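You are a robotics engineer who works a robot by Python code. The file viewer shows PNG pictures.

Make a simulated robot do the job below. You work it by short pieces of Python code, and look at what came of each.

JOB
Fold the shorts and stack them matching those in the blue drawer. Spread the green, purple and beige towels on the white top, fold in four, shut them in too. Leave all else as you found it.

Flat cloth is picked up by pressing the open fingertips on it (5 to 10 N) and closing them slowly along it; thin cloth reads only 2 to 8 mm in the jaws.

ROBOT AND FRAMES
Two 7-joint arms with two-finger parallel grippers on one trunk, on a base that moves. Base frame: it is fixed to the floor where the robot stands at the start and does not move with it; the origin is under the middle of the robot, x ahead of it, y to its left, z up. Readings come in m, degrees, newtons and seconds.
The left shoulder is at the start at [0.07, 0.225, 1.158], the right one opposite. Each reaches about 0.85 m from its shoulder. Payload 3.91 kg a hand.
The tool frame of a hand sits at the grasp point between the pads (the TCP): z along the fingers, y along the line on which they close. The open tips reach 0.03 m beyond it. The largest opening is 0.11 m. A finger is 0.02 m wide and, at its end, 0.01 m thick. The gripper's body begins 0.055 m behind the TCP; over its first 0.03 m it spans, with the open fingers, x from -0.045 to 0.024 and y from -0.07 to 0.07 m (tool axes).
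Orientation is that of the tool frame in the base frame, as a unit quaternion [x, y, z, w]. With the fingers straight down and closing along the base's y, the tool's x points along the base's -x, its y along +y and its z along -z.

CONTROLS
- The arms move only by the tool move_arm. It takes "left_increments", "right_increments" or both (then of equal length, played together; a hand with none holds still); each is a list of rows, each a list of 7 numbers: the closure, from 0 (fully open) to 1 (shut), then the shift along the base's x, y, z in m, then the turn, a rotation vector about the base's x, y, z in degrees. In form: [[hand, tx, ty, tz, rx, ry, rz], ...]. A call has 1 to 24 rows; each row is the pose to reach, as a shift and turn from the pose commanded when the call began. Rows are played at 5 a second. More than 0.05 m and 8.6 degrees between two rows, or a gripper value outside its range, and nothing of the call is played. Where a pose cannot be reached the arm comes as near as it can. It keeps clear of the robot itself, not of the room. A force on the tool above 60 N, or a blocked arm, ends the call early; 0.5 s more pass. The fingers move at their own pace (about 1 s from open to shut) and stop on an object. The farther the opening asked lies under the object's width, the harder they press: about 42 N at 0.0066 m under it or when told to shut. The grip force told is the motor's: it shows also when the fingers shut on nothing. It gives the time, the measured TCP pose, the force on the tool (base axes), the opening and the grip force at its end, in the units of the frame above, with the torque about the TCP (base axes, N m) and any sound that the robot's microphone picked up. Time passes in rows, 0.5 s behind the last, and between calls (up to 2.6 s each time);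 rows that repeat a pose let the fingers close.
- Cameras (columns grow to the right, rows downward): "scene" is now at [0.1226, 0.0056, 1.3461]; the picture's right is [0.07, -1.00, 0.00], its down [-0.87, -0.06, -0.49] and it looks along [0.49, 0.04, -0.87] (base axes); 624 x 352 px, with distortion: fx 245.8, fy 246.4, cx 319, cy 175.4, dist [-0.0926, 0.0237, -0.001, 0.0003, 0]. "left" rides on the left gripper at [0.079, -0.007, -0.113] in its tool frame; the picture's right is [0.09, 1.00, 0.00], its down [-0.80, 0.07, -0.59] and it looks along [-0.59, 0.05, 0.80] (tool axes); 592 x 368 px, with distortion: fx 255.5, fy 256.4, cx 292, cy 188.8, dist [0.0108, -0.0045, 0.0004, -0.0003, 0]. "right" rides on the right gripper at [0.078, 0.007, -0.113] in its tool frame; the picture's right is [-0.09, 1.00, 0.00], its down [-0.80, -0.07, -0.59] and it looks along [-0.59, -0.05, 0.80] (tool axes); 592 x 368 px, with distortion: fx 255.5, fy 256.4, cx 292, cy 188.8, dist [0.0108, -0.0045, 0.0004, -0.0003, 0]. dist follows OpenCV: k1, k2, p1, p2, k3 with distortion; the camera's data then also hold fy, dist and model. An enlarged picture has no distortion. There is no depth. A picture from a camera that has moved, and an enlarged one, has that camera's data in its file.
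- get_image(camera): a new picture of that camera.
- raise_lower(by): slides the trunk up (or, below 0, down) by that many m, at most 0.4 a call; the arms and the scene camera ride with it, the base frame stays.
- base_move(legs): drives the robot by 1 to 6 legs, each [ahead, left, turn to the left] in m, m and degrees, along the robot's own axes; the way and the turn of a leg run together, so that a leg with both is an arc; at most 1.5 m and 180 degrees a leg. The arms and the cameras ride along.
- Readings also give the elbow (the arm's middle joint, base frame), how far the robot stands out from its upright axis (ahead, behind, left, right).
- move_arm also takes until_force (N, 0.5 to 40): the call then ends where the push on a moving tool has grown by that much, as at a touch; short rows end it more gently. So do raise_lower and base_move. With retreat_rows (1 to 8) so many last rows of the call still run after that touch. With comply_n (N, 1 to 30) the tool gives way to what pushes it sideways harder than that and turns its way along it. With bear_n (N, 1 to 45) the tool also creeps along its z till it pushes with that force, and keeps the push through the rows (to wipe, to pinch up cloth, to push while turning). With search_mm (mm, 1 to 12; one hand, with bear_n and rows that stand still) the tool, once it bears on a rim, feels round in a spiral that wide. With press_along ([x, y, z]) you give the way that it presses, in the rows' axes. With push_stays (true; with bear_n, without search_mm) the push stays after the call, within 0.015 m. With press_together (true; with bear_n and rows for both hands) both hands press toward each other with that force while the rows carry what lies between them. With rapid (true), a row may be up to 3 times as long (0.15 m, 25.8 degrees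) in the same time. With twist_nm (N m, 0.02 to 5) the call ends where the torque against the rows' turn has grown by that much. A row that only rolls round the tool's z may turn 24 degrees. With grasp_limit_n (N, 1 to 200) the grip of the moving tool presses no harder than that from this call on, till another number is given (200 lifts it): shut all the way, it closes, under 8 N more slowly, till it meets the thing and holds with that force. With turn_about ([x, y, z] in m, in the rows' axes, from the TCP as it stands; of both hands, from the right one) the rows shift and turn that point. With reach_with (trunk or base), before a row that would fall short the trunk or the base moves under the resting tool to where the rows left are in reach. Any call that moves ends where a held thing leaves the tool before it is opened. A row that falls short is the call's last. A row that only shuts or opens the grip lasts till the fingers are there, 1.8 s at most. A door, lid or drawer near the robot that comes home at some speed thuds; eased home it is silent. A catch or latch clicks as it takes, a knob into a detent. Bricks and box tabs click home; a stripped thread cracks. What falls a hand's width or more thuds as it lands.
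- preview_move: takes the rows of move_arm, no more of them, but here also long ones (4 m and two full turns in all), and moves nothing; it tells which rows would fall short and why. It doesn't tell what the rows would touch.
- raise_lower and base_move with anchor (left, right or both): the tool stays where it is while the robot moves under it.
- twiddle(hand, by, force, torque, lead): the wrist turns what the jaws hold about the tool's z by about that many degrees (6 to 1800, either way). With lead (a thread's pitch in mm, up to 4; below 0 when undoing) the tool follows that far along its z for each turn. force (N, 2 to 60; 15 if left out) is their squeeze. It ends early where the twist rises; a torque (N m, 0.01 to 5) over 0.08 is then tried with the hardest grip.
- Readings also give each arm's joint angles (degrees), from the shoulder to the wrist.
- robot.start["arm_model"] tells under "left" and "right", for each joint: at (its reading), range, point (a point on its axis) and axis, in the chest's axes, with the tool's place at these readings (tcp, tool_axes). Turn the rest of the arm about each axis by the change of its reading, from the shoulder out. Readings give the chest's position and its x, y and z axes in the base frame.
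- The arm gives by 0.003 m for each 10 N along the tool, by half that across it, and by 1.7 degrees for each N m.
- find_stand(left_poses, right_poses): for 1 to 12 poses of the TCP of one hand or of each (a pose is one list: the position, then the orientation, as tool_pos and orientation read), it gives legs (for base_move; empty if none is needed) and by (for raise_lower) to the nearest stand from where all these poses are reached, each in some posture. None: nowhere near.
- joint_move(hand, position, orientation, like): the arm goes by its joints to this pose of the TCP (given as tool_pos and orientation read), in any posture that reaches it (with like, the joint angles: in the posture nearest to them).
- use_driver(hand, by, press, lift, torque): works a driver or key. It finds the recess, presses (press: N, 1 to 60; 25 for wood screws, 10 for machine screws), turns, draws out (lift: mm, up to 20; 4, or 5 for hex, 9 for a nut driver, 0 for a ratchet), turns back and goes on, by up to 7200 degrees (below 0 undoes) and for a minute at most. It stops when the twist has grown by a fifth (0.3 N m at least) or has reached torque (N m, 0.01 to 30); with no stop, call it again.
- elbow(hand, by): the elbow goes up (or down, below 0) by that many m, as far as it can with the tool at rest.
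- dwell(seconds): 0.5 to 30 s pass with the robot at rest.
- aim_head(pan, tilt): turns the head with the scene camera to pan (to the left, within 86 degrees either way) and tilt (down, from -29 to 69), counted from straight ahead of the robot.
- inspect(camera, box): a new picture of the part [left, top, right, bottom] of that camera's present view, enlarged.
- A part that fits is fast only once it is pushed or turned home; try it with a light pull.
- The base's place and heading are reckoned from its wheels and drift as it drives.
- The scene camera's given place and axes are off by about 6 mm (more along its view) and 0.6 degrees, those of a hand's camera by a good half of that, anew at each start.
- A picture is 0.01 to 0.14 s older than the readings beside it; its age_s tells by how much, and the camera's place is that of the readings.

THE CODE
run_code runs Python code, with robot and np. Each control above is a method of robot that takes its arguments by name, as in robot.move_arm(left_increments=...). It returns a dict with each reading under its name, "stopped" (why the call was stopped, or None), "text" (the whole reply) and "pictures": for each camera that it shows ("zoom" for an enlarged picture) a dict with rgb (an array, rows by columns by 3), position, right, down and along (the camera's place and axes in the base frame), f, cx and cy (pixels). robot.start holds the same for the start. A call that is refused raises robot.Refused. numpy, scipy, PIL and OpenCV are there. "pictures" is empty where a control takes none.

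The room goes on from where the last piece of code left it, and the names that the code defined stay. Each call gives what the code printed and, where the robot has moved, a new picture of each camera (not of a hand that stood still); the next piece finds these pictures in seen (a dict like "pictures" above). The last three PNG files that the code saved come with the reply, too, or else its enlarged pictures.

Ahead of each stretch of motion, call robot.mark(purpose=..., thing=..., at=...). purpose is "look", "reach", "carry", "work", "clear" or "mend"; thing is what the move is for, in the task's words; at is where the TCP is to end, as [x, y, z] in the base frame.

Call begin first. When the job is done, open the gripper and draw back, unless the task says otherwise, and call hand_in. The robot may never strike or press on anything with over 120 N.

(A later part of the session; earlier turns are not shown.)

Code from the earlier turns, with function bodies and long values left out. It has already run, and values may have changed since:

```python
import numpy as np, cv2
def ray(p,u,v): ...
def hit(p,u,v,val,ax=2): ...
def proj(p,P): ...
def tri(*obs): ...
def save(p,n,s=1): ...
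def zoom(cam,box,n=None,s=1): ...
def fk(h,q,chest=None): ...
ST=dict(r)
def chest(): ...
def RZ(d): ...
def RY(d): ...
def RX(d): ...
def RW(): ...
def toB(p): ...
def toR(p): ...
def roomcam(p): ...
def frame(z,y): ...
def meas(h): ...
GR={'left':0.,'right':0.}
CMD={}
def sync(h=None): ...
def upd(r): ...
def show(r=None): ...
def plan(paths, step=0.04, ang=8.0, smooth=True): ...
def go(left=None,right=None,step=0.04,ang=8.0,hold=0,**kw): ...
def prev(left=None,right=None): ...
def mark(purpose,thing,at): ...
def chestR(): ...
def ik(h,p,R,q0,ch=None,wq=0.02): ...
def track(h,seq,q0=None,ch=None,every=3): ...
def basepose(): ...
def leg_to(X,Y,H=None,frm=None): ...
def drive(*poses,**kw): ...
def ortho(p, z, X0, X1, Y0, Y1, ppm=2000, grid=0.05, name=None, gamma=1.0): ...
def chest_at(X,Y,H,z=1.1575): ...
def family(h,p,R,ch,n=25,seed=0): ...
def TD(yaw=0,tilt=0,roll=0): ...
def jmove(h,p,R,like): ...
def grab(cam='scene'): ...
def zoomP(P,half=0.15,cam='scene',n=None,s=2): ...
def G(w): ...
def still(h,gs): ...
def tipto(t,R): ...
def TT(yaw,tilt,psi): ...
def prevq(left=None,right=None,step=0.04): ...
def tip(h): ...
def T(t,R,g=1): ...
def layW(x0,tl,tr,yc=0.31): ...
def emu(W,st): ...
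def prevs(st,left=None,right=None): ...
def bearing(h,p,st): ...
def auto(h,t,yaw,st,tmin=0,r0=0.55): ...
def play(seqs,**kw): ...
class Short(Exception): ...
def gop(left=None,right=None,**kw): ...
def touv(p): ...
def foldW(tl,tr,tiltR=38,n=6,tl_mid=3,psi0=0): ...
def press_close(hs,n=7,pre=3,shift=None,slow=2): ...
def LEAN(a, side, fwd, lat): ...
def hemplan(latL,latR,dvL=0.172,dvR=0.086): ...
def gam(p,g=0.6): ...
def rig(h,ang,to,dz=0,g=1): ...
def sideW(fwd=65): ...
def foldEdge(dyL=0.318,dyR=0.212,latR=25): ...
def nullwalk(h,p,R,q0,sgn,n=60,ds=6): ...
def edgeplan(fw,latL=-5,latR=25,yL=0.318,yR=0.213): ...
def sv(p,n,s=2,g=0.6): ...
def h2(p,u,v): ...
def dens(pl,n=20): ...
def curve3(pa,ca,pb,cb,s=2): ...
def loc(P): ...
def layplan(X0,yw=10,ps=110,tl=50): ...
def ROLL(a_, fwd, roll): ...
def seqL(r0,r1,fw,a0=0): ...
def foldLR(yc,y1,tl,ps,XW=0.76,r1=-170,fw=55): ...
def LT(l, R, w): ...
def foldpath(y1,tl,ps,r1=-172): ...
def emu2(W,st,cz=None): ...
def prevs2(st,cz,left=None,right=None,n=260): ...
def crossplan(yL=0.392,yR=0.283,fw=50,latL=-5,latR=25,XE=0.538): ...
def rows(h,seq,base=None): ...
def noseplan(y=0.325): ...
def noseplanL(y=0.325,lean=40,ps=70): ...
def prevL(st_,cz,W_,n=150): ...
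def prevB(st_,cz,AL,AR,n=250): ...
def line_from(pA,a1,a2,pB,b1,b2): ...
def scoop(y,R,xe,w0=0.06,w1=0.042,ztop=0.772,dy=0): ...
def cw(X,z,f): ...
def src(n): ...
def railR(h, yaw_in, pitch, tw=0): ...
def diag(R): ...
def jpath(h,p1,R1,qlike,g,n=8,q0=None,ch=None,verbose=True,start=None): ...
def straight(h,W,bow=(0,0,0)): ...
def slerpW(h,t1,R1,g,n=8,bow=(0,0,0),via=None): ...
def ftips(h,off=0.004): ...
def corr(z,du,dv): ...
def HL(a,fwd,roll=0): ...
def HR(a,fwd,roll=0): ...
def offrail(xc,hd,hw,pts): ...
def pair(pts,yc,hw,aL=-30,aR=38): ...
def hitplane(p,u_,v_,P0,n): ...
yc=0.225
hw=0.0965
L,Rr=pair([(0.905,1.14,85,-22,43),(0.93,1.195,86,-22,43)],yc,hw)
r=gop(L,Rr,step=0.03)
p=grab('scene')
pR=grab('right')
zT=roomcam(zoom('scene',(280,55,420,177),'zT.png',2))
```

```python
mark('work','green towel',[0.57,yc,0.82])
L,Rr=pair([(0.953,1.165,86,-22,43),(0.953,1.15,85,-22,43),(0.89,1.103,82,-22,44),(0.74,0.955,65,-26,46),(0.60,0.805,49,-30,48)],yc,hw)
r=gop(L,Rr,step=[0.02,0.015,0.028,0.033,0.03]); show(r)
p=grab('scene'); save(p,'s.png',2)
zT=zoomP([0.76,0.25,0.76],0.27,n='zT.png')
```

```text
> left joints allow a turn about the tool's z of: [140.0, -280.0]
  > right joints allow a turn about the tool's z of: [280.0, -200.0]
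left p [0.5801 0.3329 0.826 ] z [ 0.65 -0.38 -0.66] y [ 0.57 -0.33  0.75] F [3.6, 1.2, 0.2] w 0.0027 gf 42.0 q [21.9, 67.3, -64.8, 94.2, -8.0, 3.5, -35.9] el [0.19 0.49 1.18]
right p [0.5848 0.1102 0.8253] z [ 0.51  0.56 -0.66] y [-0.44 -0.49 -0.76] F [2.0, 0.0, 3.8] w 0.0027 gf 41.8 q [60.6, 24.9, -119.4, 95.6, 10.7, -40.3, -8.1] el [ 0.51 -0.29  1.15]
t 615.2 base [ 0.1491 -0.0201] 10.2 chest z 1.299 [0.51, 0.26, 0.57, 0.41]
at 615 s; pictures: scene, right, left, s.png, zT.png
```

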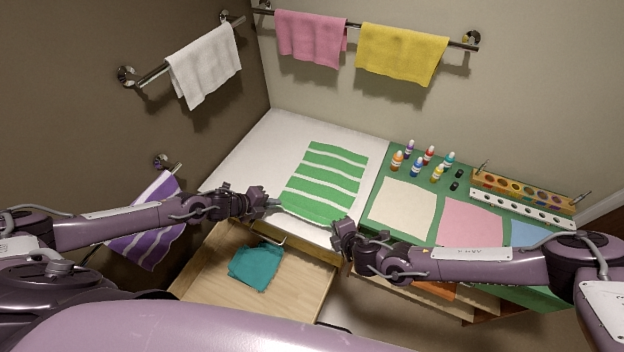

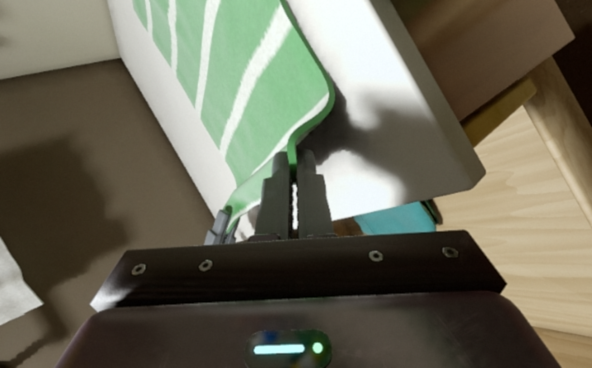

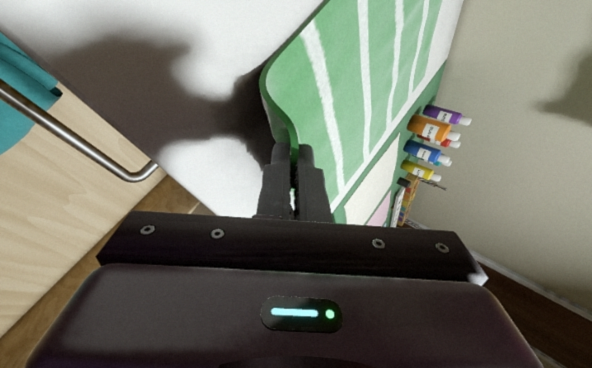

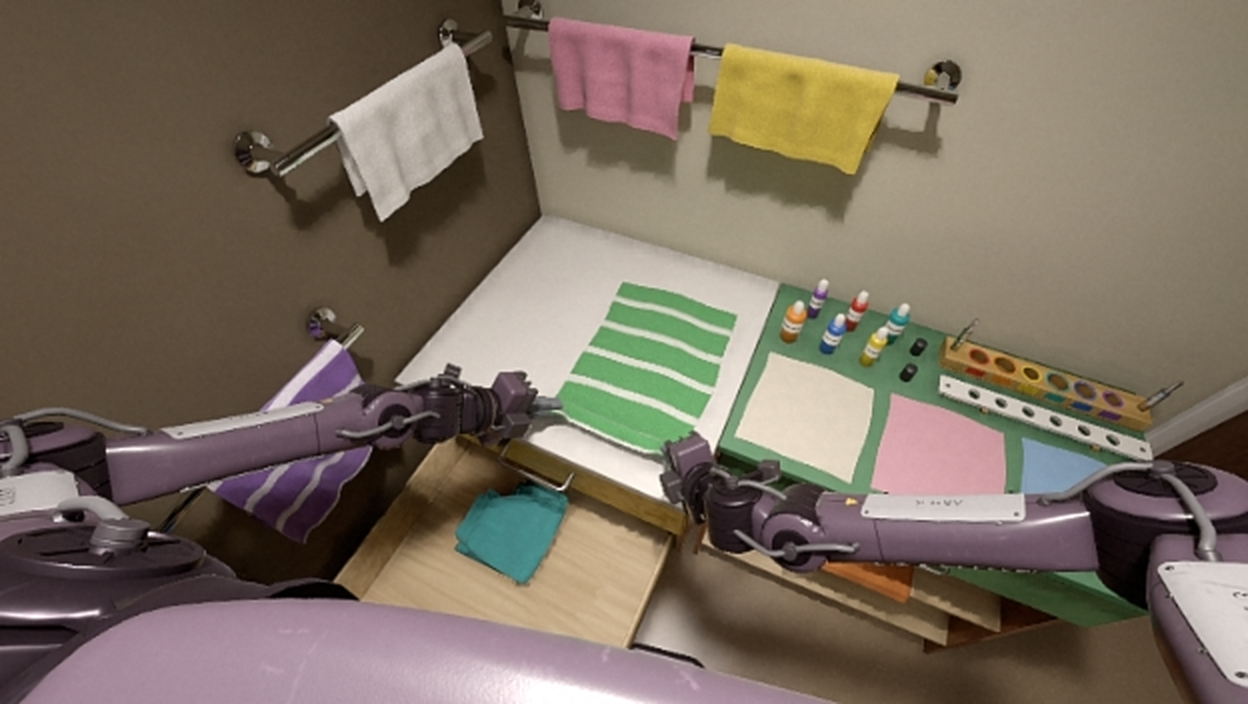

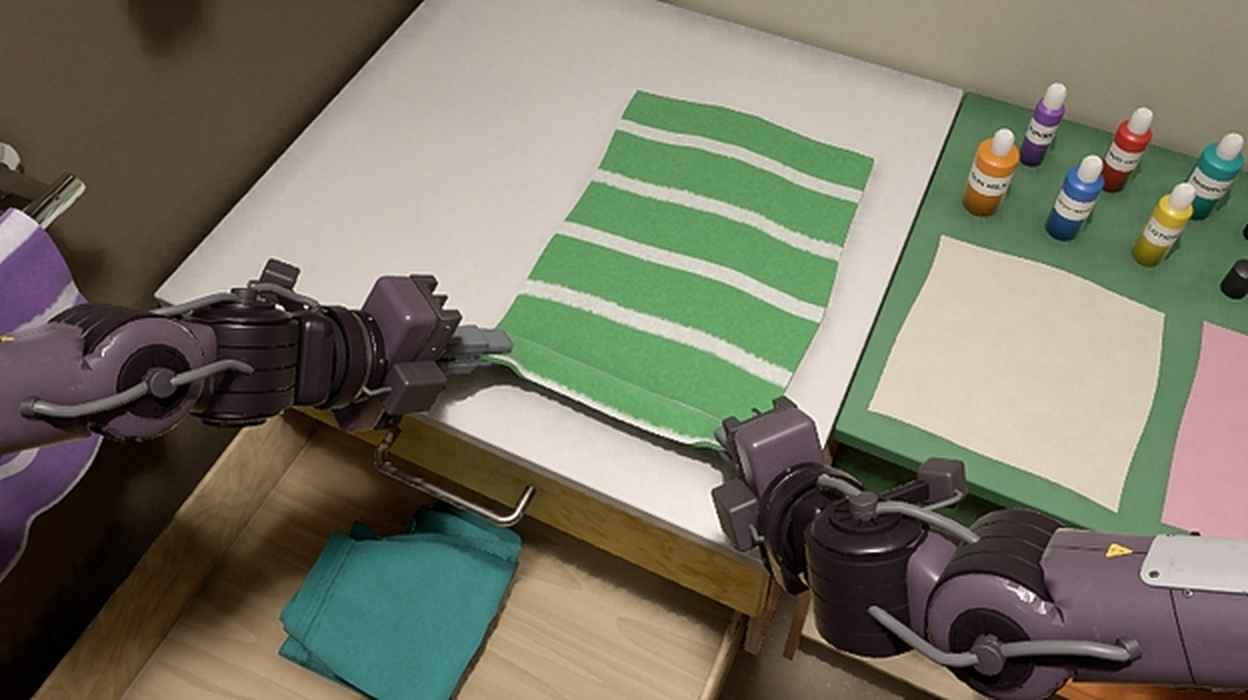

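```python
im=ortho(zT,0.763,0.50,1.02,0.03,0.45,2000,0.05,'o.png')
pR=grab('right');pL=grab('left')
print(hit(zT,637/2,90/2,0.763),hit(zT,874/2,157/2,0.763))
print('edge R cam',hit(pR,485,173,0.76),hit(pR,350,215,0.76),'edge L cam',hit(pL,160,167,0.76),hit(pL,20,42,0.76))
```

```text
[0.9523 0.365  0.763 ] [0.9638 0.1149 0.763 ]
edge R cam [0.5406 0.0573 0.76  ] [0.5357 0.1658 0.76  ] edge L cam [0.5431 0.3477 0.76  ] [0.5453 0.4204 0.76  ]
at 615 s; pictures: o.png
```

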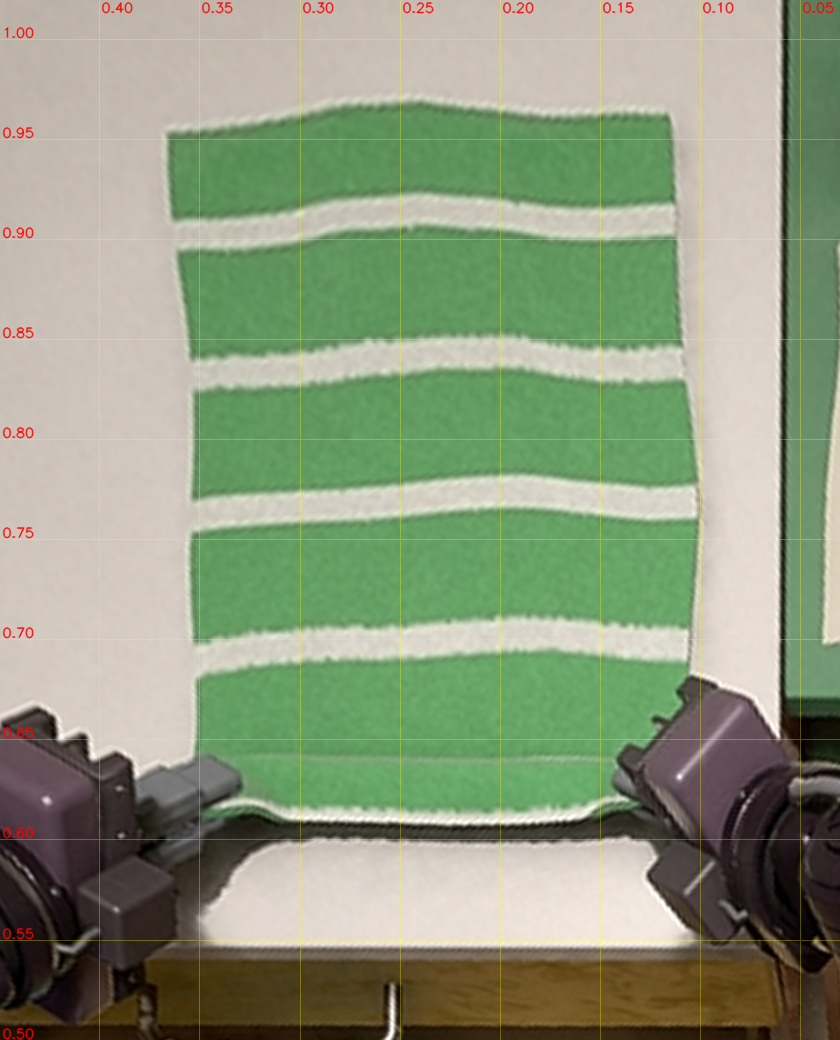

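```python
L,Rr=pair([(0.578,0.787,46,-30,48),(0.567,0.777,45,-30,48)],yc,0.098)
r=gop(L,Rr,step=0.02)
mark('clear','green towel',[0.51,yc,0.81])
r=play({h:still(h,[G(0.02)]) for h in('left','right')})
RgL=LEAN(0,1,43,-12); RgR=LEAN(0,-1,43,27)
L=[LT([0.535,yc+0.108,0.770],HL(-26,45),0.035),LT([0.515,yc+0.108,0.768],RgL,0.06)]
Rr=[LT([0.535,yc-0.115,0.770],HR(45,45),0.035),LT([0.515,yc-0.112,0.768],RgR,0.06)]
r=gop(L,Rr,step=0.02); show(r)
zT=zoomP([0.76,0.25,0.76],0.27,n='zT.png')
im=ortho(zT,0.763,0.50,1.02,0.03,0.45,2000,0.05,'o.png')
```

```text
> left joints allow a turn about the tool's z of: [160.0, -250.0]
  > right joints allow a turn about the tool's z of: [250.0, -240.0]
left p [0.5166 0.3395 0.811 ] z [ 0.67 -0.21 -0.71] y [0.73 0.   0.68] F [3.2, -0.1, -0.5] w 0.0604 gf 0.0 q [10.6, 72.8, -64.3, 104.0, 3.0, -9.9, -17.3] el [0.16 0.5  1.2 ]
right p [0.5179 0.0989 0.8084] z [ 0.61  0.46 -0.65] y [-0.73  0.   -0.68] F [1.6, -0.8, 2.0] w 0.0604 gf 0.0 q [46.5, 22.5, -119.0, 97.5, 33.6, -54.0, 2.2] el [ 0.47 -0.29  1.1 ]
t 620.3 base [ 0.1491 -0.0201] 10.2 chest z 1.3003 [0.48, 0.26, 0.58, 0.4]
at 620 s; pictures: scene, right, left, zT.png, o.png
```

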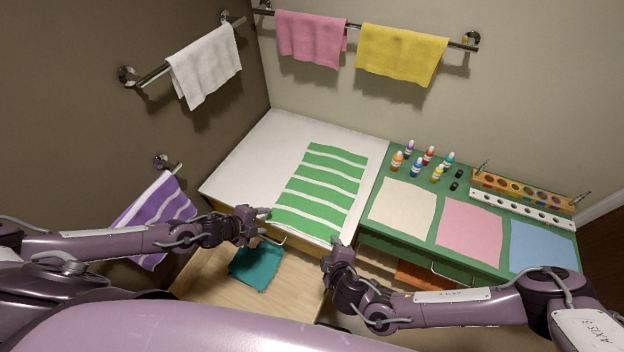

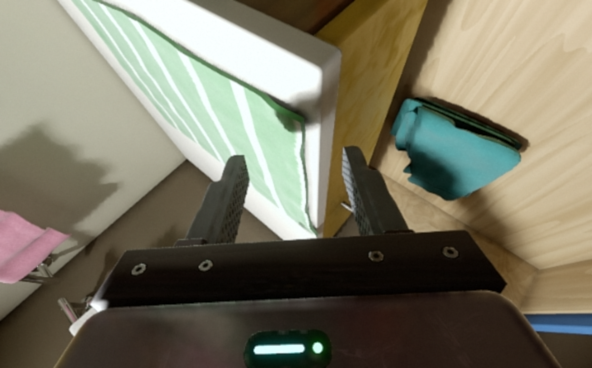

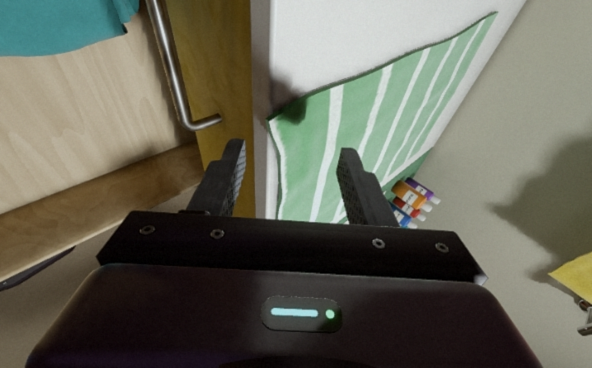

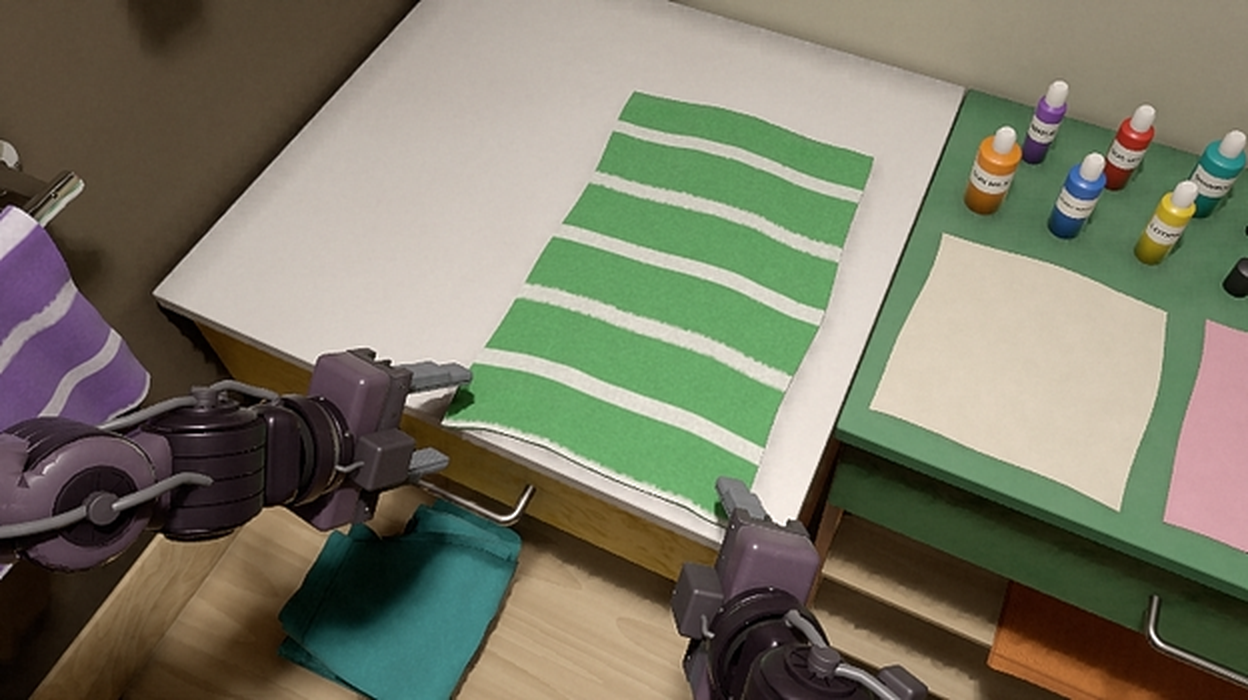

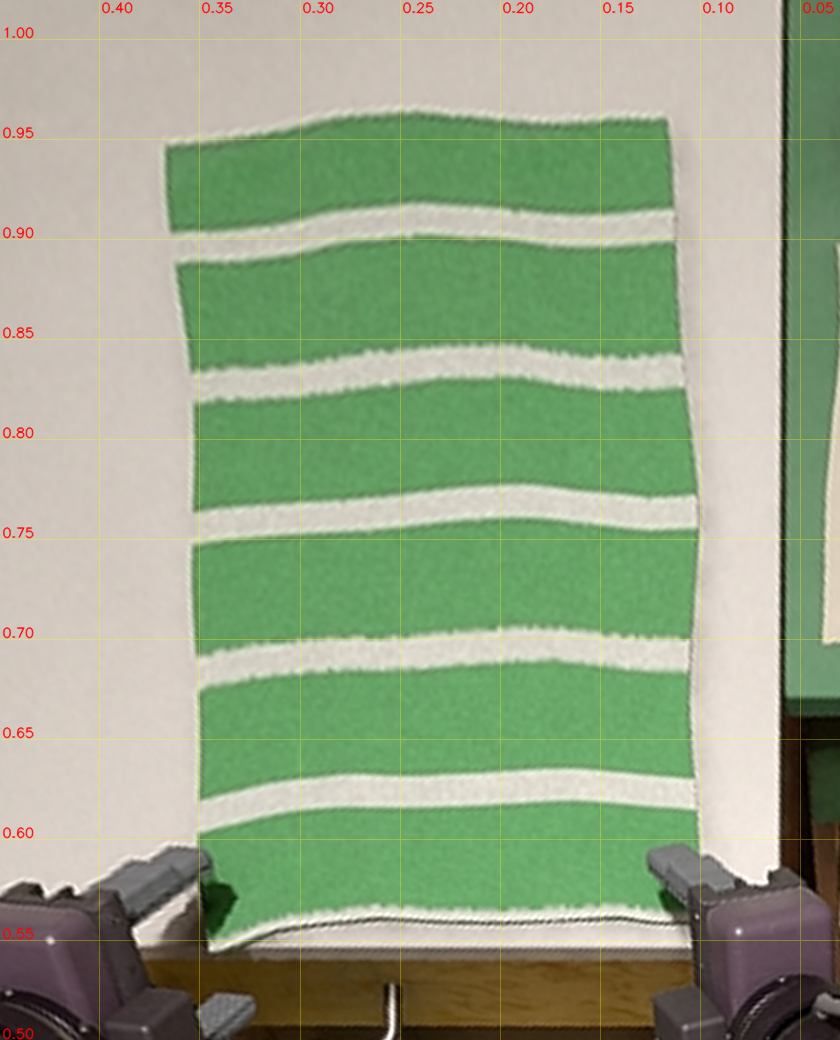

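```python
def UT(u,R,w):
    y=R[:,1]*np.sign(R[2,1]); return T(np.array(u,float)-y*w/2,R,G(w))
def dragback(dx,n=6,pre=3,steps=5):
    seq={}
    for h,d in dx.items():
        p,R=CMD[h]; d=np.array([-d,0,0]) if np.isscalar(d) else np.array(d)
        seq[h]=[(p,R,GR[h])]*pre+[(p+d*(i+1)/steps,R,GR[h]) for i in range(steps)]
    return play(seq,bear_n=n,press_along=[0,0,-1])
mark('reach','green towel',[0.52,yc,0.78])
L=[UT([0.572,0.330,0.785],RgL,0.075),UT([0.576,0.330,0.7665],RgL,0.075)]
Rr=[UT([0.575,0.119,0.787],RgR,0.075),UT([0.582,0.119,0.7685],RgR,0.075)]
r=gop(L,Rr,step=0.015); show(r)
mark('work','green towel',[0.50,yc,0.76])
r=dragback({'left':0.026,'right':0.035}); show(r)
for h in('left','right'): print(h,np.round(ftips(h,0),4))
zT=zoomP([0.76,0.25,0.76],0.27)
im=ortho(zT,0.763,0.48,1.02,0.03,0.45,2000,0.05,'o.png')
```

```text
> left joints allow a turn about the tool's z of: [160.0, -270.0]
  > right joints allow a turn about the tool's z of: [250.0, -230.0]
left p [0.5283 0.3364 0.7637] z [ 0.67 -0.21 -0.71] y [0.73 0.   0.68] F [2.4, 0.3, 0.5] w 0.0754 gf 0.0 q [13.2, 64.7, -67.9, 93.6, 4.0, -7.1, -19.7] el [0.17 0.48 1.16]
right p [0.5364 0.1051 0.7635] z [ 0.61  0.45 -0.65] y [-0.73 -0.   -0.68] F [1.7, -1.8, 5.0] w 0.0755 gf 0.0 q [43.7, 19.0, -117.8, 86.3, 29.4, -48.0, 7.0] el [ 0.46 -0.27  1.08]
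t 621.5 base [ 0.1491 -0.0201] 10.2 chest z 1.2994 [0.49, 0.26, 0.56, 0.38]
  > left joints allow a turn about the tool's z of: [160.0, -270.0]
  > right joints allow a turn about the tool's z of: [250.0, -220.0]
left p [0.5041 0.3368 0.7593] z [ 0.68 -0.21 -0.71] y [0.72 0.   0.69] F [5.5, 2.2, 5.2] w 0.076 gf 1.8 q [9.7, 66.2, -68.7, 94.9, 8.9, -6.2, -20.9] el [0.16 0.48 1.16]
right p [0.5006 0.1046 0.7613] z [ 0.61  0.45 -0.65] y [-0.73 -0.   -0.68] F [1.9, 2.0, 3.7] w 0.0755 gf 0.2 q [42.0, 17.3, -121.7, 87.6, 36.3, -50.9, 3.6] el [ 0.46 -0.27  1.08]
t 623.5 base [ 0.1491 -0.0201] 10.2 chest z 1.2994 [0.47, 0.26, 0.56, 0.37]
left [[0.497  0.3304 0.7118]
 [0.5519 0.3306 0.7645]]
right [[0.5464 0.1184 0.7674]
 [0.4911 0.1181 0.716 ]]
at 624 s; pictures: scene, right, left, o.png
```

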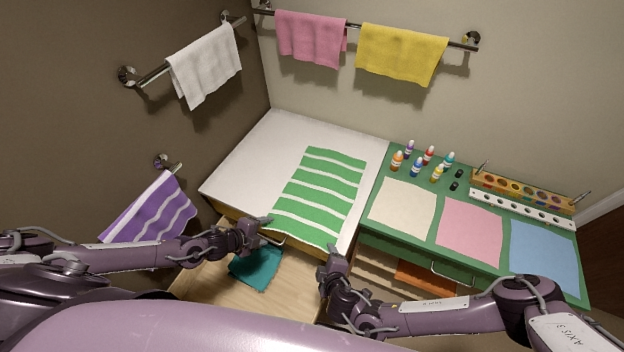

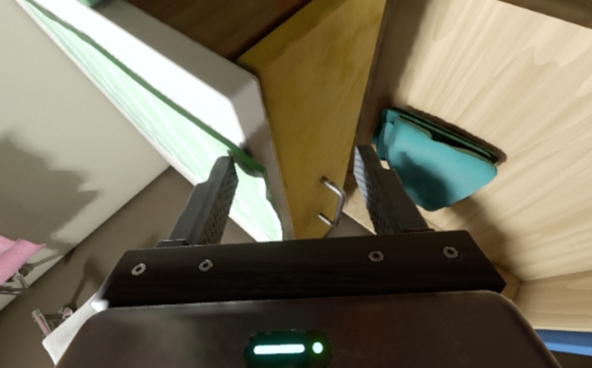

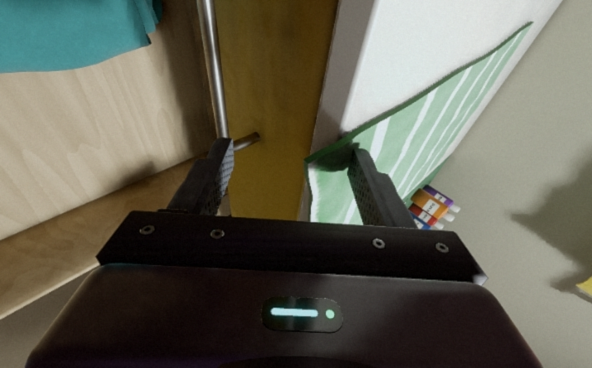

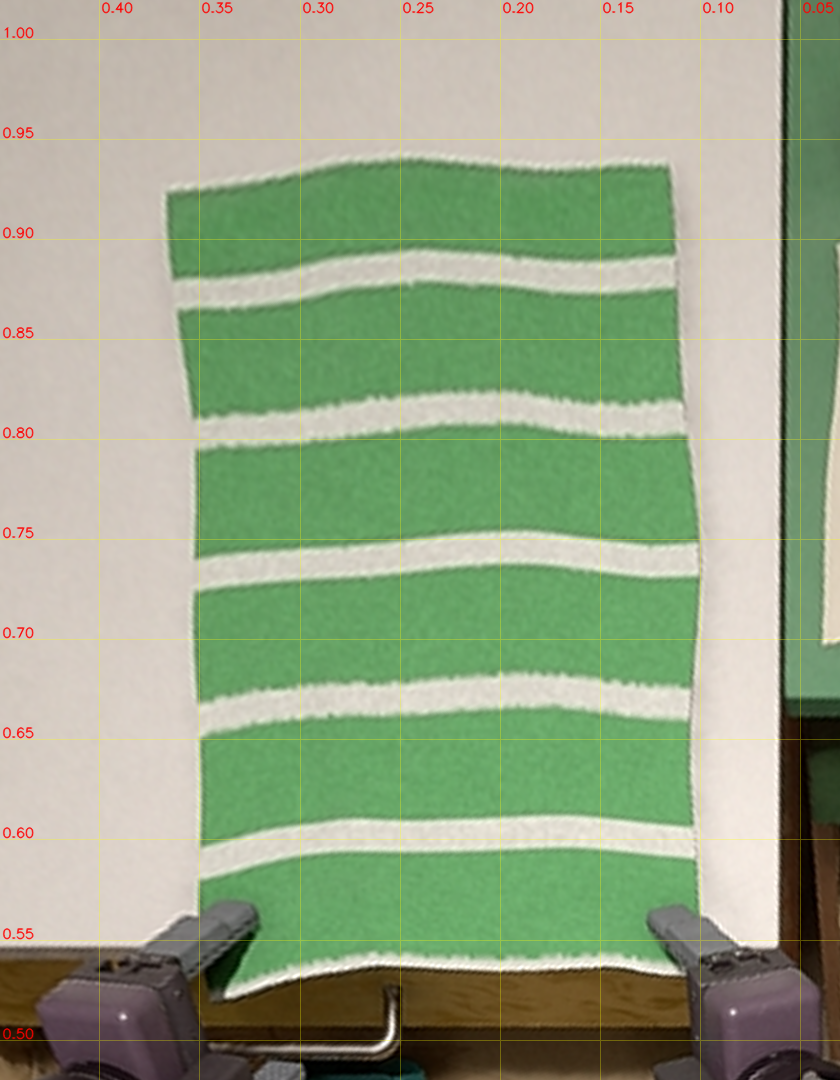

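```python
def scoop2(h,y,R,xe,adv=0.010,w1=0.04):
    lo=min(ftips(h,0),key=lambda a:a[2]); w=ST[h+'_grip_width']
    return [LT(lo+[0.002,0,0.007],R,w),LT([xe-0.004,y,0.733],R,0.062),LT([xe,y,0.750],R,0.052),LT([xe+0.001,y,0.771],R,w1),LT([xe+adv,y,0.773],R,w1-0.004)]
mark('reach','green towel',[0.53,yc,0.80])
L=scoop2('left',0.326,RgL,0.532,0.006); Rr=scoop2('right',0.119,RgR,0.531,0.016)
r=gop(L,Rr,step=0.012); show(r)
zl=roomcam(zoom('left',(196,90,396,230),'zl.png',1))
zr=roomcam(zoom('right',(196,90,396,230),'zr.png',1))
```

```text
> left joints allow a turn about the tool's z of: [160.0, -260.0]
  > right joints allow a turn about the tool's z of: [250.0, -240.0]
left p [0.5298 0.3317 0.8033] z [ 0.66 -0.21 -0.72] y [0.74 0.   0.67] F [2.0, 0.5, -0.2] w 0.036 gf 0.1 q [13.6, 70.0, -65.6, 102.0, 0.7, -11.3, -16.9] el [0.16 0.49 1.18]
right p [0.5422 0.1055 0.805 ] z [ 0.61  0.45 -0.65] y [-0.73  0.   -0.68] F [1.0, 0.2, 3.4] w 0.036 gf 0.0 q [46.4, 22.5, -115.2, 94.7, 27.9, -52.0, 4.8] el [ 0.47 -0.29  1.1 ]
t 625.3 base [ 0.1491 -0.0201] 10.2 chest z 1.2996 [0.48, 0.26, 0.57, 0.4]
at 625 s; pictures: scene, right, left, zl.png, zr.png
```

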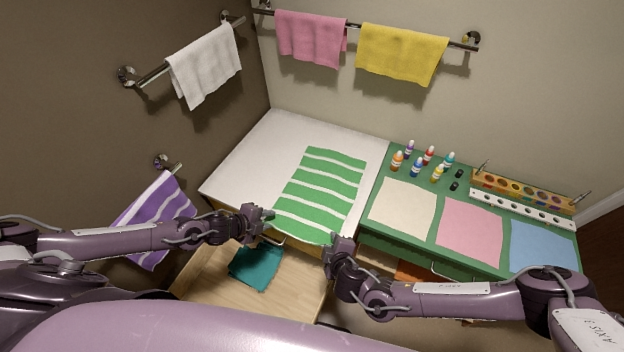

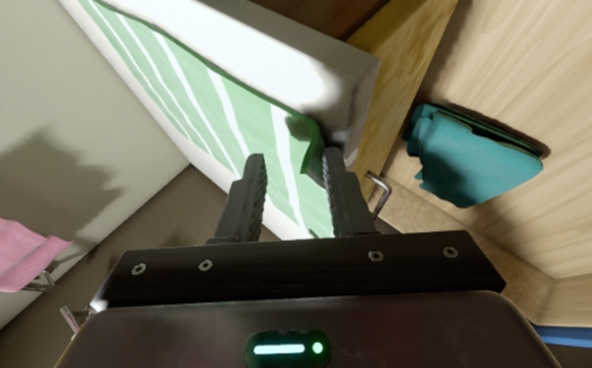

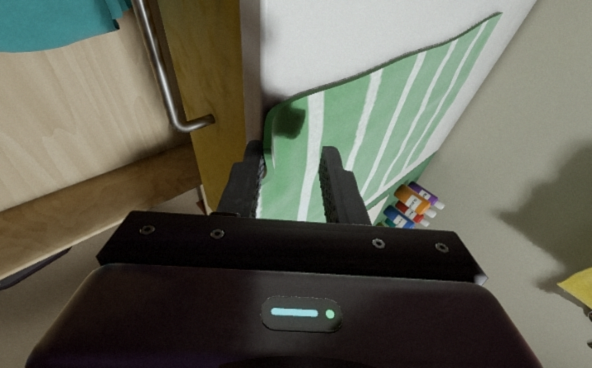

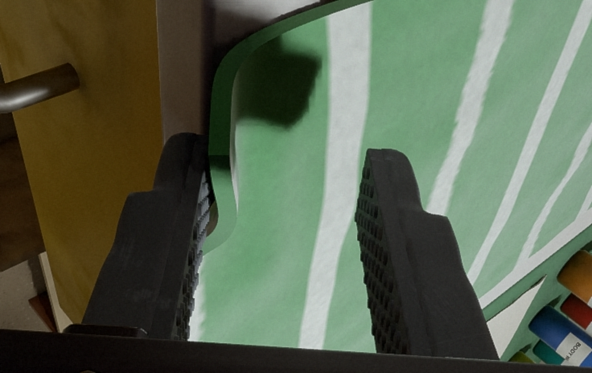

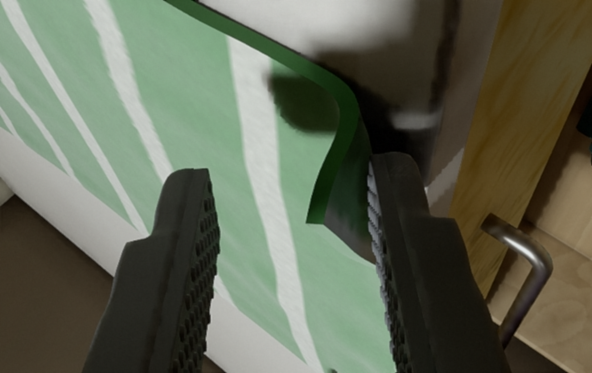

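```python
def closeon(hs,comp=0.008):
    seq={}
    for h in hs:
        p,R=CMD[h]; y=R[:,1]*np.sign(R[2,1]); g=GR[h]
        seq[h]=[(p-y*comp*a,R,g+(1-g)*b) for a,b in((0,0.35),(0.2,0.7),(0.6,1),(1,1),(1,1),(1,1))]
    return play(seq)
r=closeon(['left','right'],0.009); show(r)
zl=roomcam(zoom('left',(196,90,396,230),'zl.png',1))
zr=roomcam(zoom('right',(196,90,396,230),'zr.png',1))
zT=zoomP([0.58,0.23,0.76],(0.1,0.18),n='zT.png')
```

```text
> left joints allow a turn about the tool's z of: [160.0, -260.0]
  > right joints allow a turn about the tool's z of: [250.0, -240.0]
left p [0.5227 0.3318 0.7974] z [ 0.66 -0.21 -0.73] y [0.74 0.   0.67] F [2.6, 1.0, -1.3] w 0.0032 gf 13.3 q [12.6, 69.9, -66.1, 101.7, 2.2, -11.1, -17.7] el [0.16 0.49 1.18]
right p [0.5357 0.1055 0.7987] z [ 0.61  0.45 -0.65] y [-0.73  0.   -0.68] F [2.7, -0.1, 2.1] w 0.0032 gf 12.7 q [45.7, 21.8, -116.0, 93.8, 29.0, -52.1, 4.5] el [ 0.47 -0.29  1.09]
t 627.1 base [ 0.1491 -0.0201] 10.2 chest z 1.2996 [0.46, 0.26, 0.57, 0.39]
at 627 s; pictures: scene, right, left, zl.png, zr.png, zT.png
```

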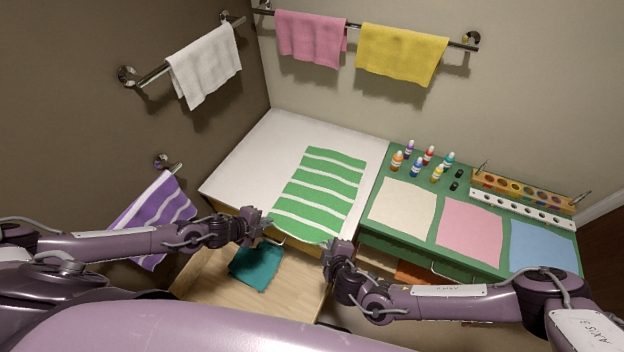

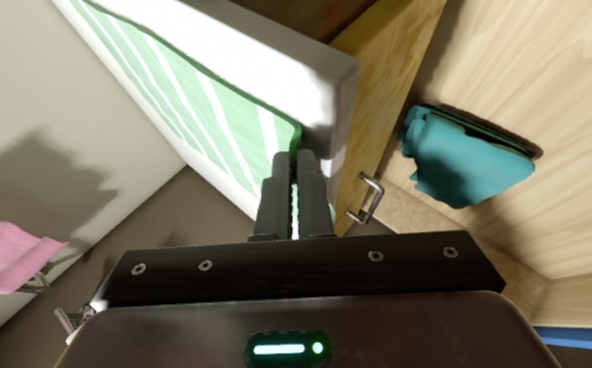

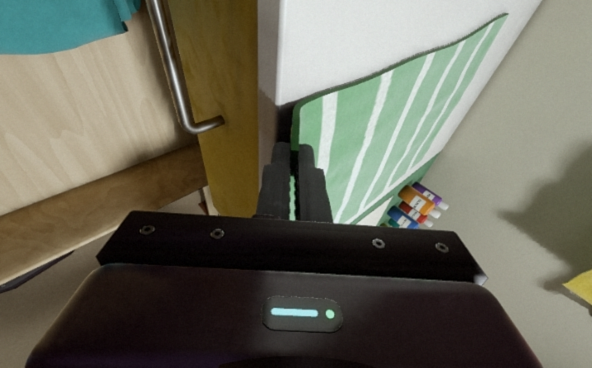

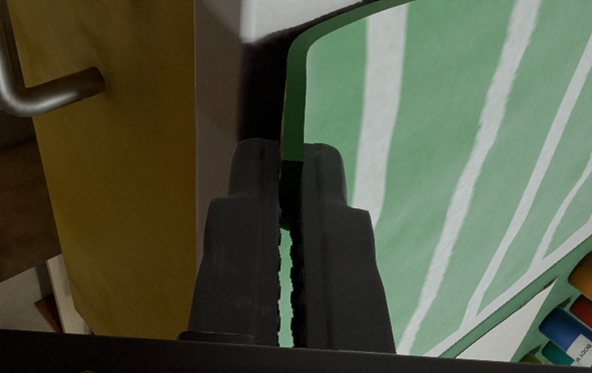

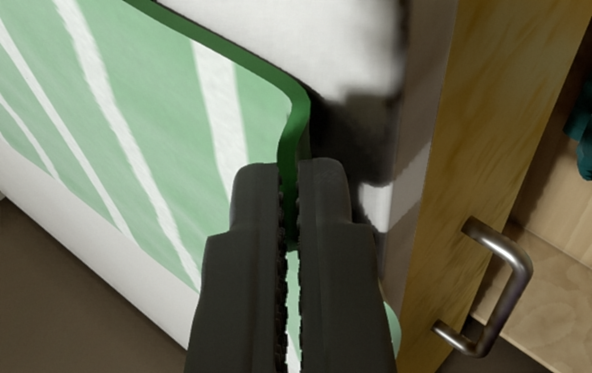

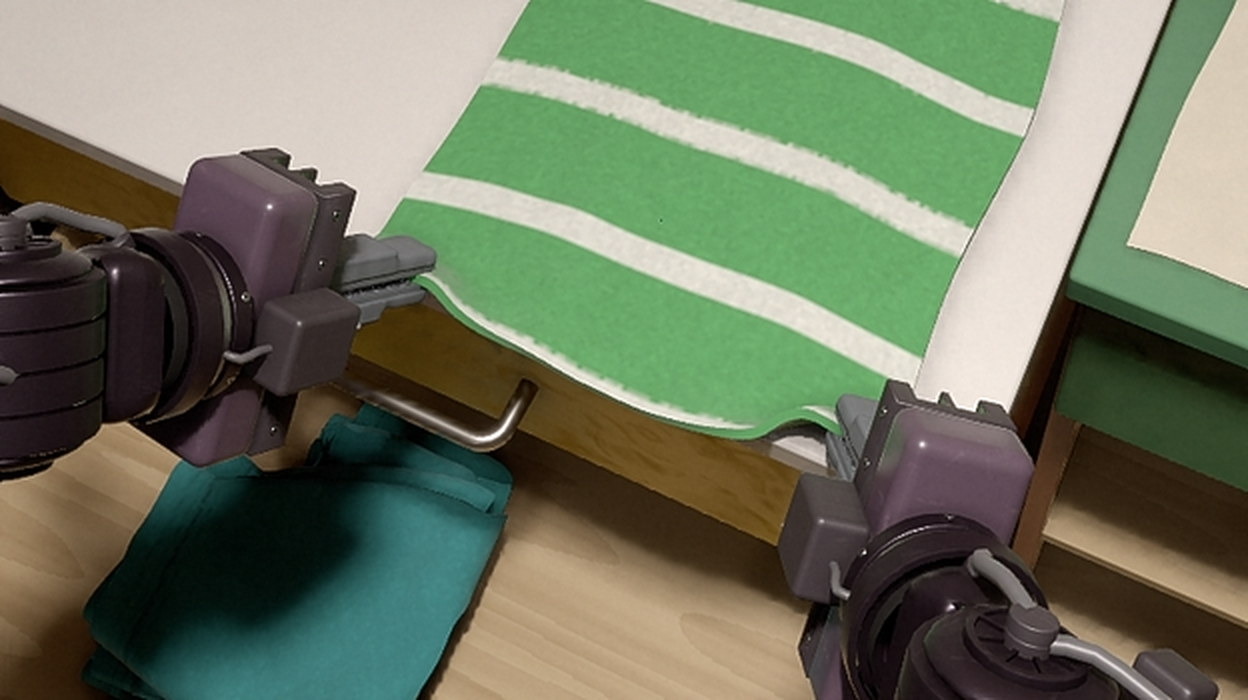

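```python
print(tip('left'),tip('right'))
def pair2(pts,yl,yr,latL=-12,latR=27,dXr=0.0,g=1):
    L=[];Rr=[]
    for q in pts:
        X,z,fwd=q[:3]; dy=q[3] if len(q)>3 else 0
        L.append(T([X,yl+dy,z],LEAN(0,1,fwd,latL),g)); Rr.append(T([X+dXr,yr+dy,z],LEAN(0,-1,fwd,latR),g))
    return L,Rr
A=[(0.515,0.82,43),(0.49,0.89,42),(0.482,0.945,40)]
B=[(0.53,0.94,34),(0.60,0.905,25),(0.66,0.845,14),(0.69,0.795,6),(0.703,0.773,0)]
L,Rr=pair2(A+B,0.327,0.118,dXr=0.008); print(prevq(L,Rr))
s=plan({'left':L,'right':Rr})
for h in s: print(h); track(h,s[h],every=3)
```

```text
[0.5446 0.326  0.7791] [0.5536 0.119  0.7791]
every row is in reach
left
0 [0.5  0.33 0.83] [ 11.  77. -66. 109.   4. -12. -16.] err 0.1 0.0 el [0.15 0.5  1.22]
3 [0.47 0.33 0.94] [ 13.  99. -64. 130.   2. -14.  -5.] err 0.1 0.1 el [0.13 0.51 1.33]
6 [0.54 0.33 0.95] [ 28.  82. -51. 119. -40. -14.   9.] err 0.3 0.2 el [0.16 0.51 1.25]
9 [0.64 0.33 0.89] [ 46.  52. -56.  84. -64. -16.   4.] err 0.3 0.1 el [0.29 0.46 1.17]
12 [0.7  0.33 0.8 ] [ 64.  15. -73.  15. -68.  -4. -16.] err 5.2 2.5 el [0.43 0.32 1.17]
right
0 [0.51 0.1  0.83] [  48.   23. -118.  101.   33.  -57.    1.] err 0.1 0.1 el [ 0.48 -0.29  1.1 ]
3 [0.48 0.1  0.93] [  54.   25. -116.  121.   36.  -72.   -5.] err 0.1 0.1 el [ 0.5  -0.3   1.13]
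6 [0.55 0.1  0.95] [ 10.  21. -51. 117. -16. -68. -12.] err 0.8 0.8 el [ 0.34 -0.31  1.02]
9 [0.64 0.1  0.89] [ 12.  -1. -21.  89. -46. -65. -15.] err 0.2 0.2 el [ 0.34 -0.2   1.01]
12 [0.71 0.1  0.8 ] [ 34.  -7.  -8.  43. -47. -57. -24.] err 0.6 0.2 el [ 0.43 -0.15  1.06]
at 627 s; pictures: scene
```

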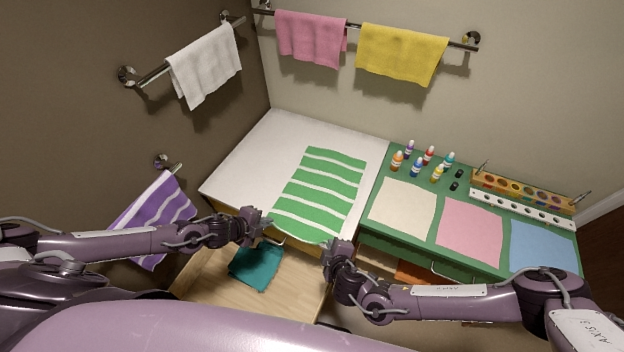

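```python
mark('work','green towel',[0.70,yc,0.80])
L,Rr=pair2(A,0.327,0.118,dXr=0.008)
r=gop(L,Rr,step=0.028); show(r)
zT=zoomP([0.64,0.23,0.76],0.2,n='zT.png')
im=ortho(zT,0.763,0.48,0.9,0.03,0.45,2000,0.05,'o.png')
```

```text
> left joints allow a turn about the tool's z of: [170.0, -170.0]
  > right joints allow a turn about the tool's z of: [130.0, -310.0]
left p [0.461  0.3317 0.9648] z [ 0.62 -0.21 -0.76] y [ 0.77 -0.    0.63] F [4.5, -0.4, -0.2] w 0.0032 gf 13.6 q [13.6, 105.3, -61.0, 135.2, -2.0, -12.9, 0.4] el [0.12 0.5  1.36]
right p [0.4738 0.1046 0.9655] z [ 0.58  0.45 -0.68] y [-0.76  0.   -0.64] F [1.7, -1.0, 2.7] w 0.0032 gf 13.4 q [52.5, 27.0, -111.2, 126.0, 33.8, -76.4, -7.1] el [ 0.49 -0.31  1.13]
t 629.8 base [ 0.1491 -0.0201] 10.2 chest z 1.2997 [0.4, 0.26, 0.59, 0.41]
at 630 s; pictures: scene, right, left, zT.png, o.png
```

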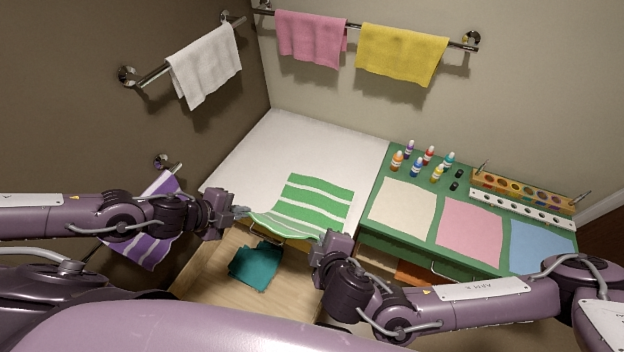

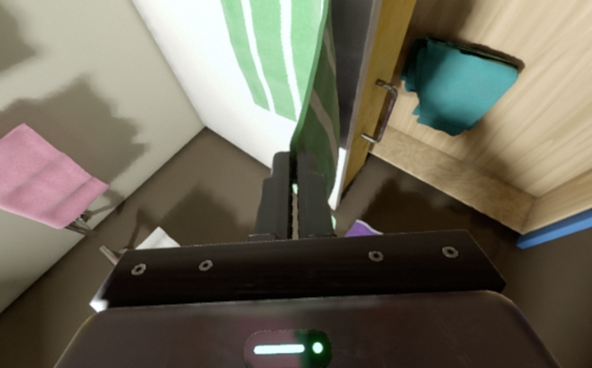

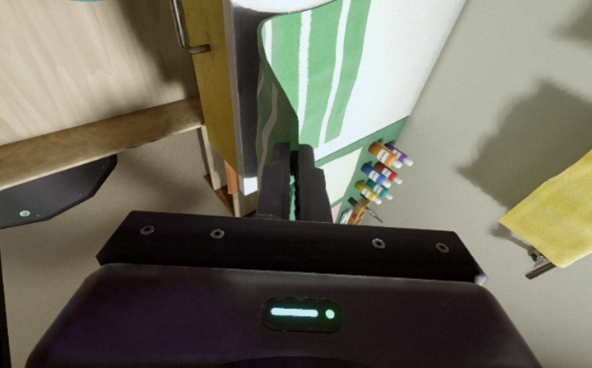

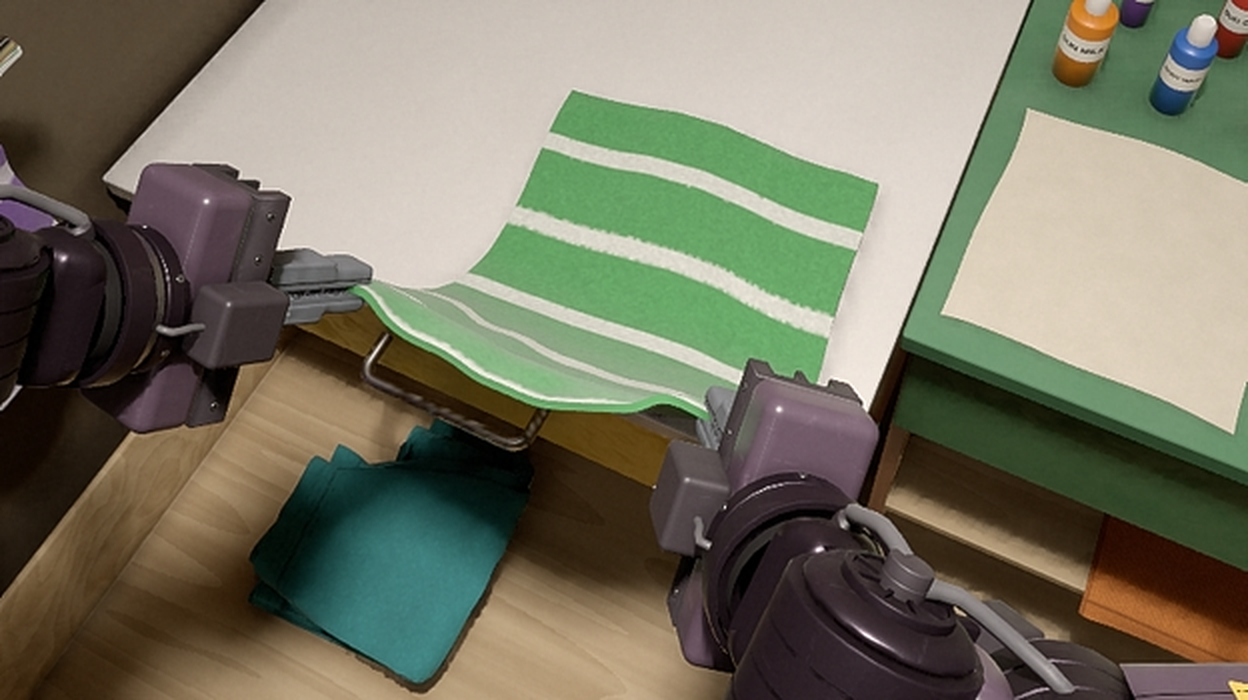

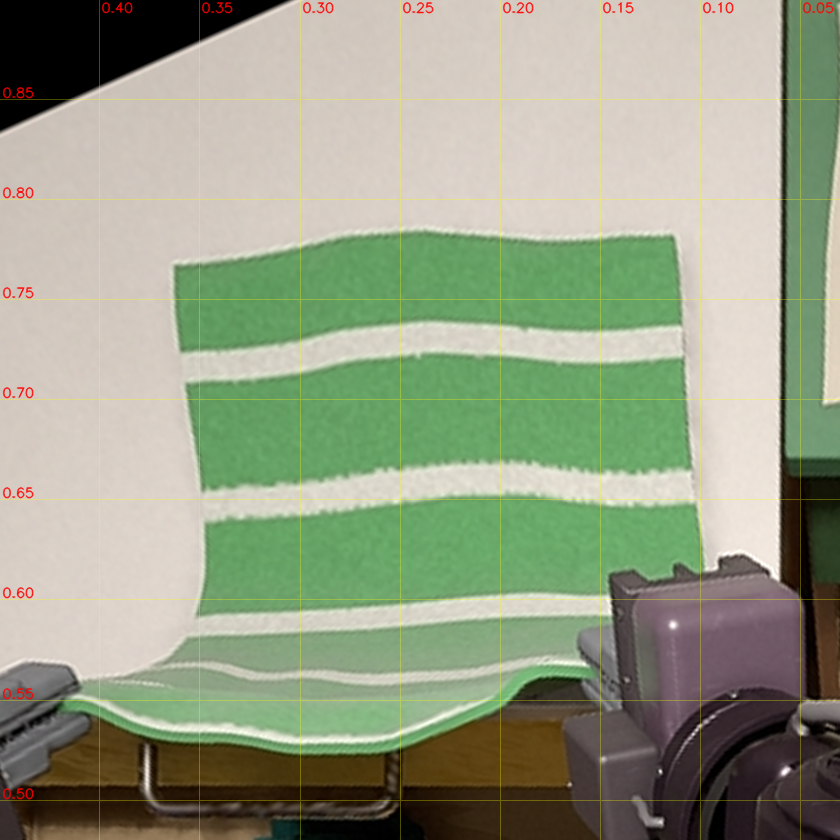

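```python
L,Rr=pair2([(0.436,0.945,38)],0.327,0.118,dXr=-0.002,latL=-12)
L2,R2=pair2([(0.49,0.955,36),(0.55,0.945,31),(0.61,0.908,24,0.003),(0.66,0.85,16,0.006),(0.678,0.815,12,0.008)],0.327,0.118,dXr=0.004)
t=prevq(L+L2,Rr+R2); print(t)
r=gop(L+L2,Rr+R2,step=[0.02,0.03,0.03,0.03,0.03,0.025]); show(r)
zT=zoomP([0.64,0.23,0.76],0.2,n='zT.png')
im=ortho(zT,0.763,0.48,0.9,0.03,0.45,2000,0.05,'o.png')
```

```text
every row is in reach
OFF left 0.2796 24.9
OFF right 0.2755 26.7
  > right hand out of reach, approached as far as the arm can: row 3 (row 3: the arm would meet the robot's body; short by 0.01 m and 1.0 degrees)
  > left joints allow a turn about the tool's z of: [170.0, -170.0]
  > right joints allow a turn about the tool's z of: [200.0, -270.0]
left p [0.4201 0.3329 0.965 ] z [ 0.59 -0.21 -0.78] y [ 0.8 -0.   0.6] F [4.7, 0.7, -0.9] w 0.0032 gf 13.5 q [11.7, 112.2, -66.5, 139.3, 3.8, -11.2, -1.7] el [0.12 0.49 1.4 ]
right p [0.4308 0.1044 0.9658] z [ 0.56  0.45 -0.7 ] y [-0.78 -0.   -0.63] F [0.7, -0.3, 3.0] w 0.0031 gf 12.6 q [62.0, 18.7, -123.8, 128.1, 39.9, -83.2, 1.2] el [ 0.52 -0.26  1.15]
t 632.2 base [ 0.1491 -0.0201] 10.2 chest z 1.2997 [0.4, 0.26, 0.58, 0.38]
Traceback (most recent call last):
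  File "code229", line 4, in <module>
    r=gop(L+L2,Rr+R2,step=[0.02,0.03,0.03,0.03,0.03,0.025]); show(r)
  File "code59", line 22, in gop
    if r.get('bad'): show(r); raise Short('stopped')
                              ^^^^^^^^^^^^^^^^^^^^^^
Short: stopped
at 632 s; pictures: scene, right, left
```

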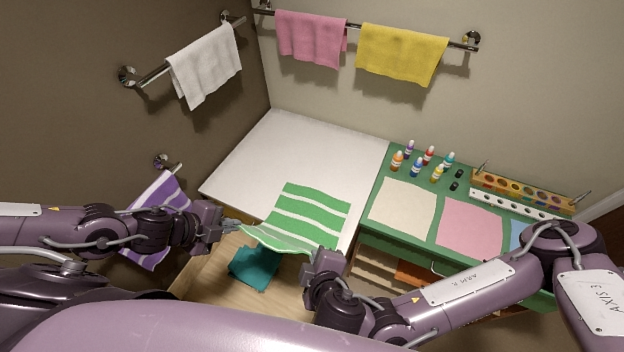

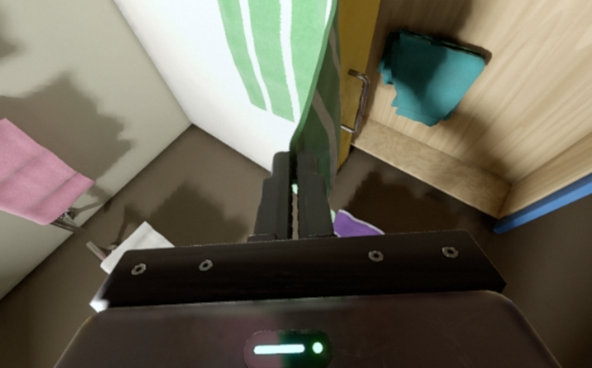

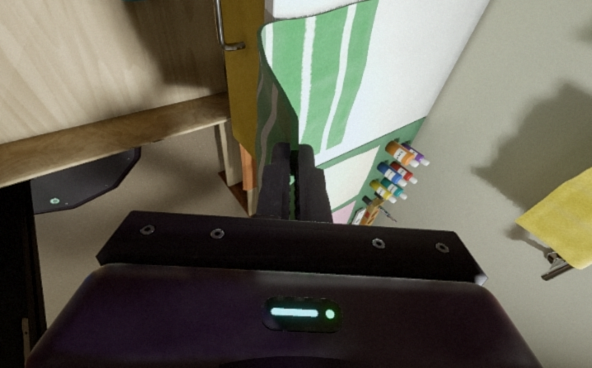

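```python
sync()
print(tip('left'),tip('right'))
zT=zoomP([0.64,0.23,0.76],0.2,n='zT.png')
im=ortho(zT,0.763,0.48,0.9,0.03,0.45,2000,0.05,'o.png')
for dz in(0.0,0.015,0.03):
  for fw in(38,32):
    L,Rr=pair2([(0.438,0.945+dz,fw)],0.327,0.118,dXr=0.004,latR=32); print(dz,fw,prevq(L,Rr)[:150])
```

```text
[0.4377 0.3267 0.9415] [0.4475 0.118  0.9449]
0.0 38 every row is in reach
0.0 32 every row is in reach
0.015 38 right hand would fall short: row 1 (row 1: the arm would meet the robot's body; short by 0.014 m and 5.0 degrees; the last pose is in reach with the t
0.015 32 every row is in reach
0.03 38 right hand would fall short: row 1 (row 1: the arm would meet the robot's body; short by 0.028 m and 5.0 degrees; the last pose is in reach with the t
0.03 32 every row is in reach
at 633 s; pictures: scene, zT.png, o.png
```

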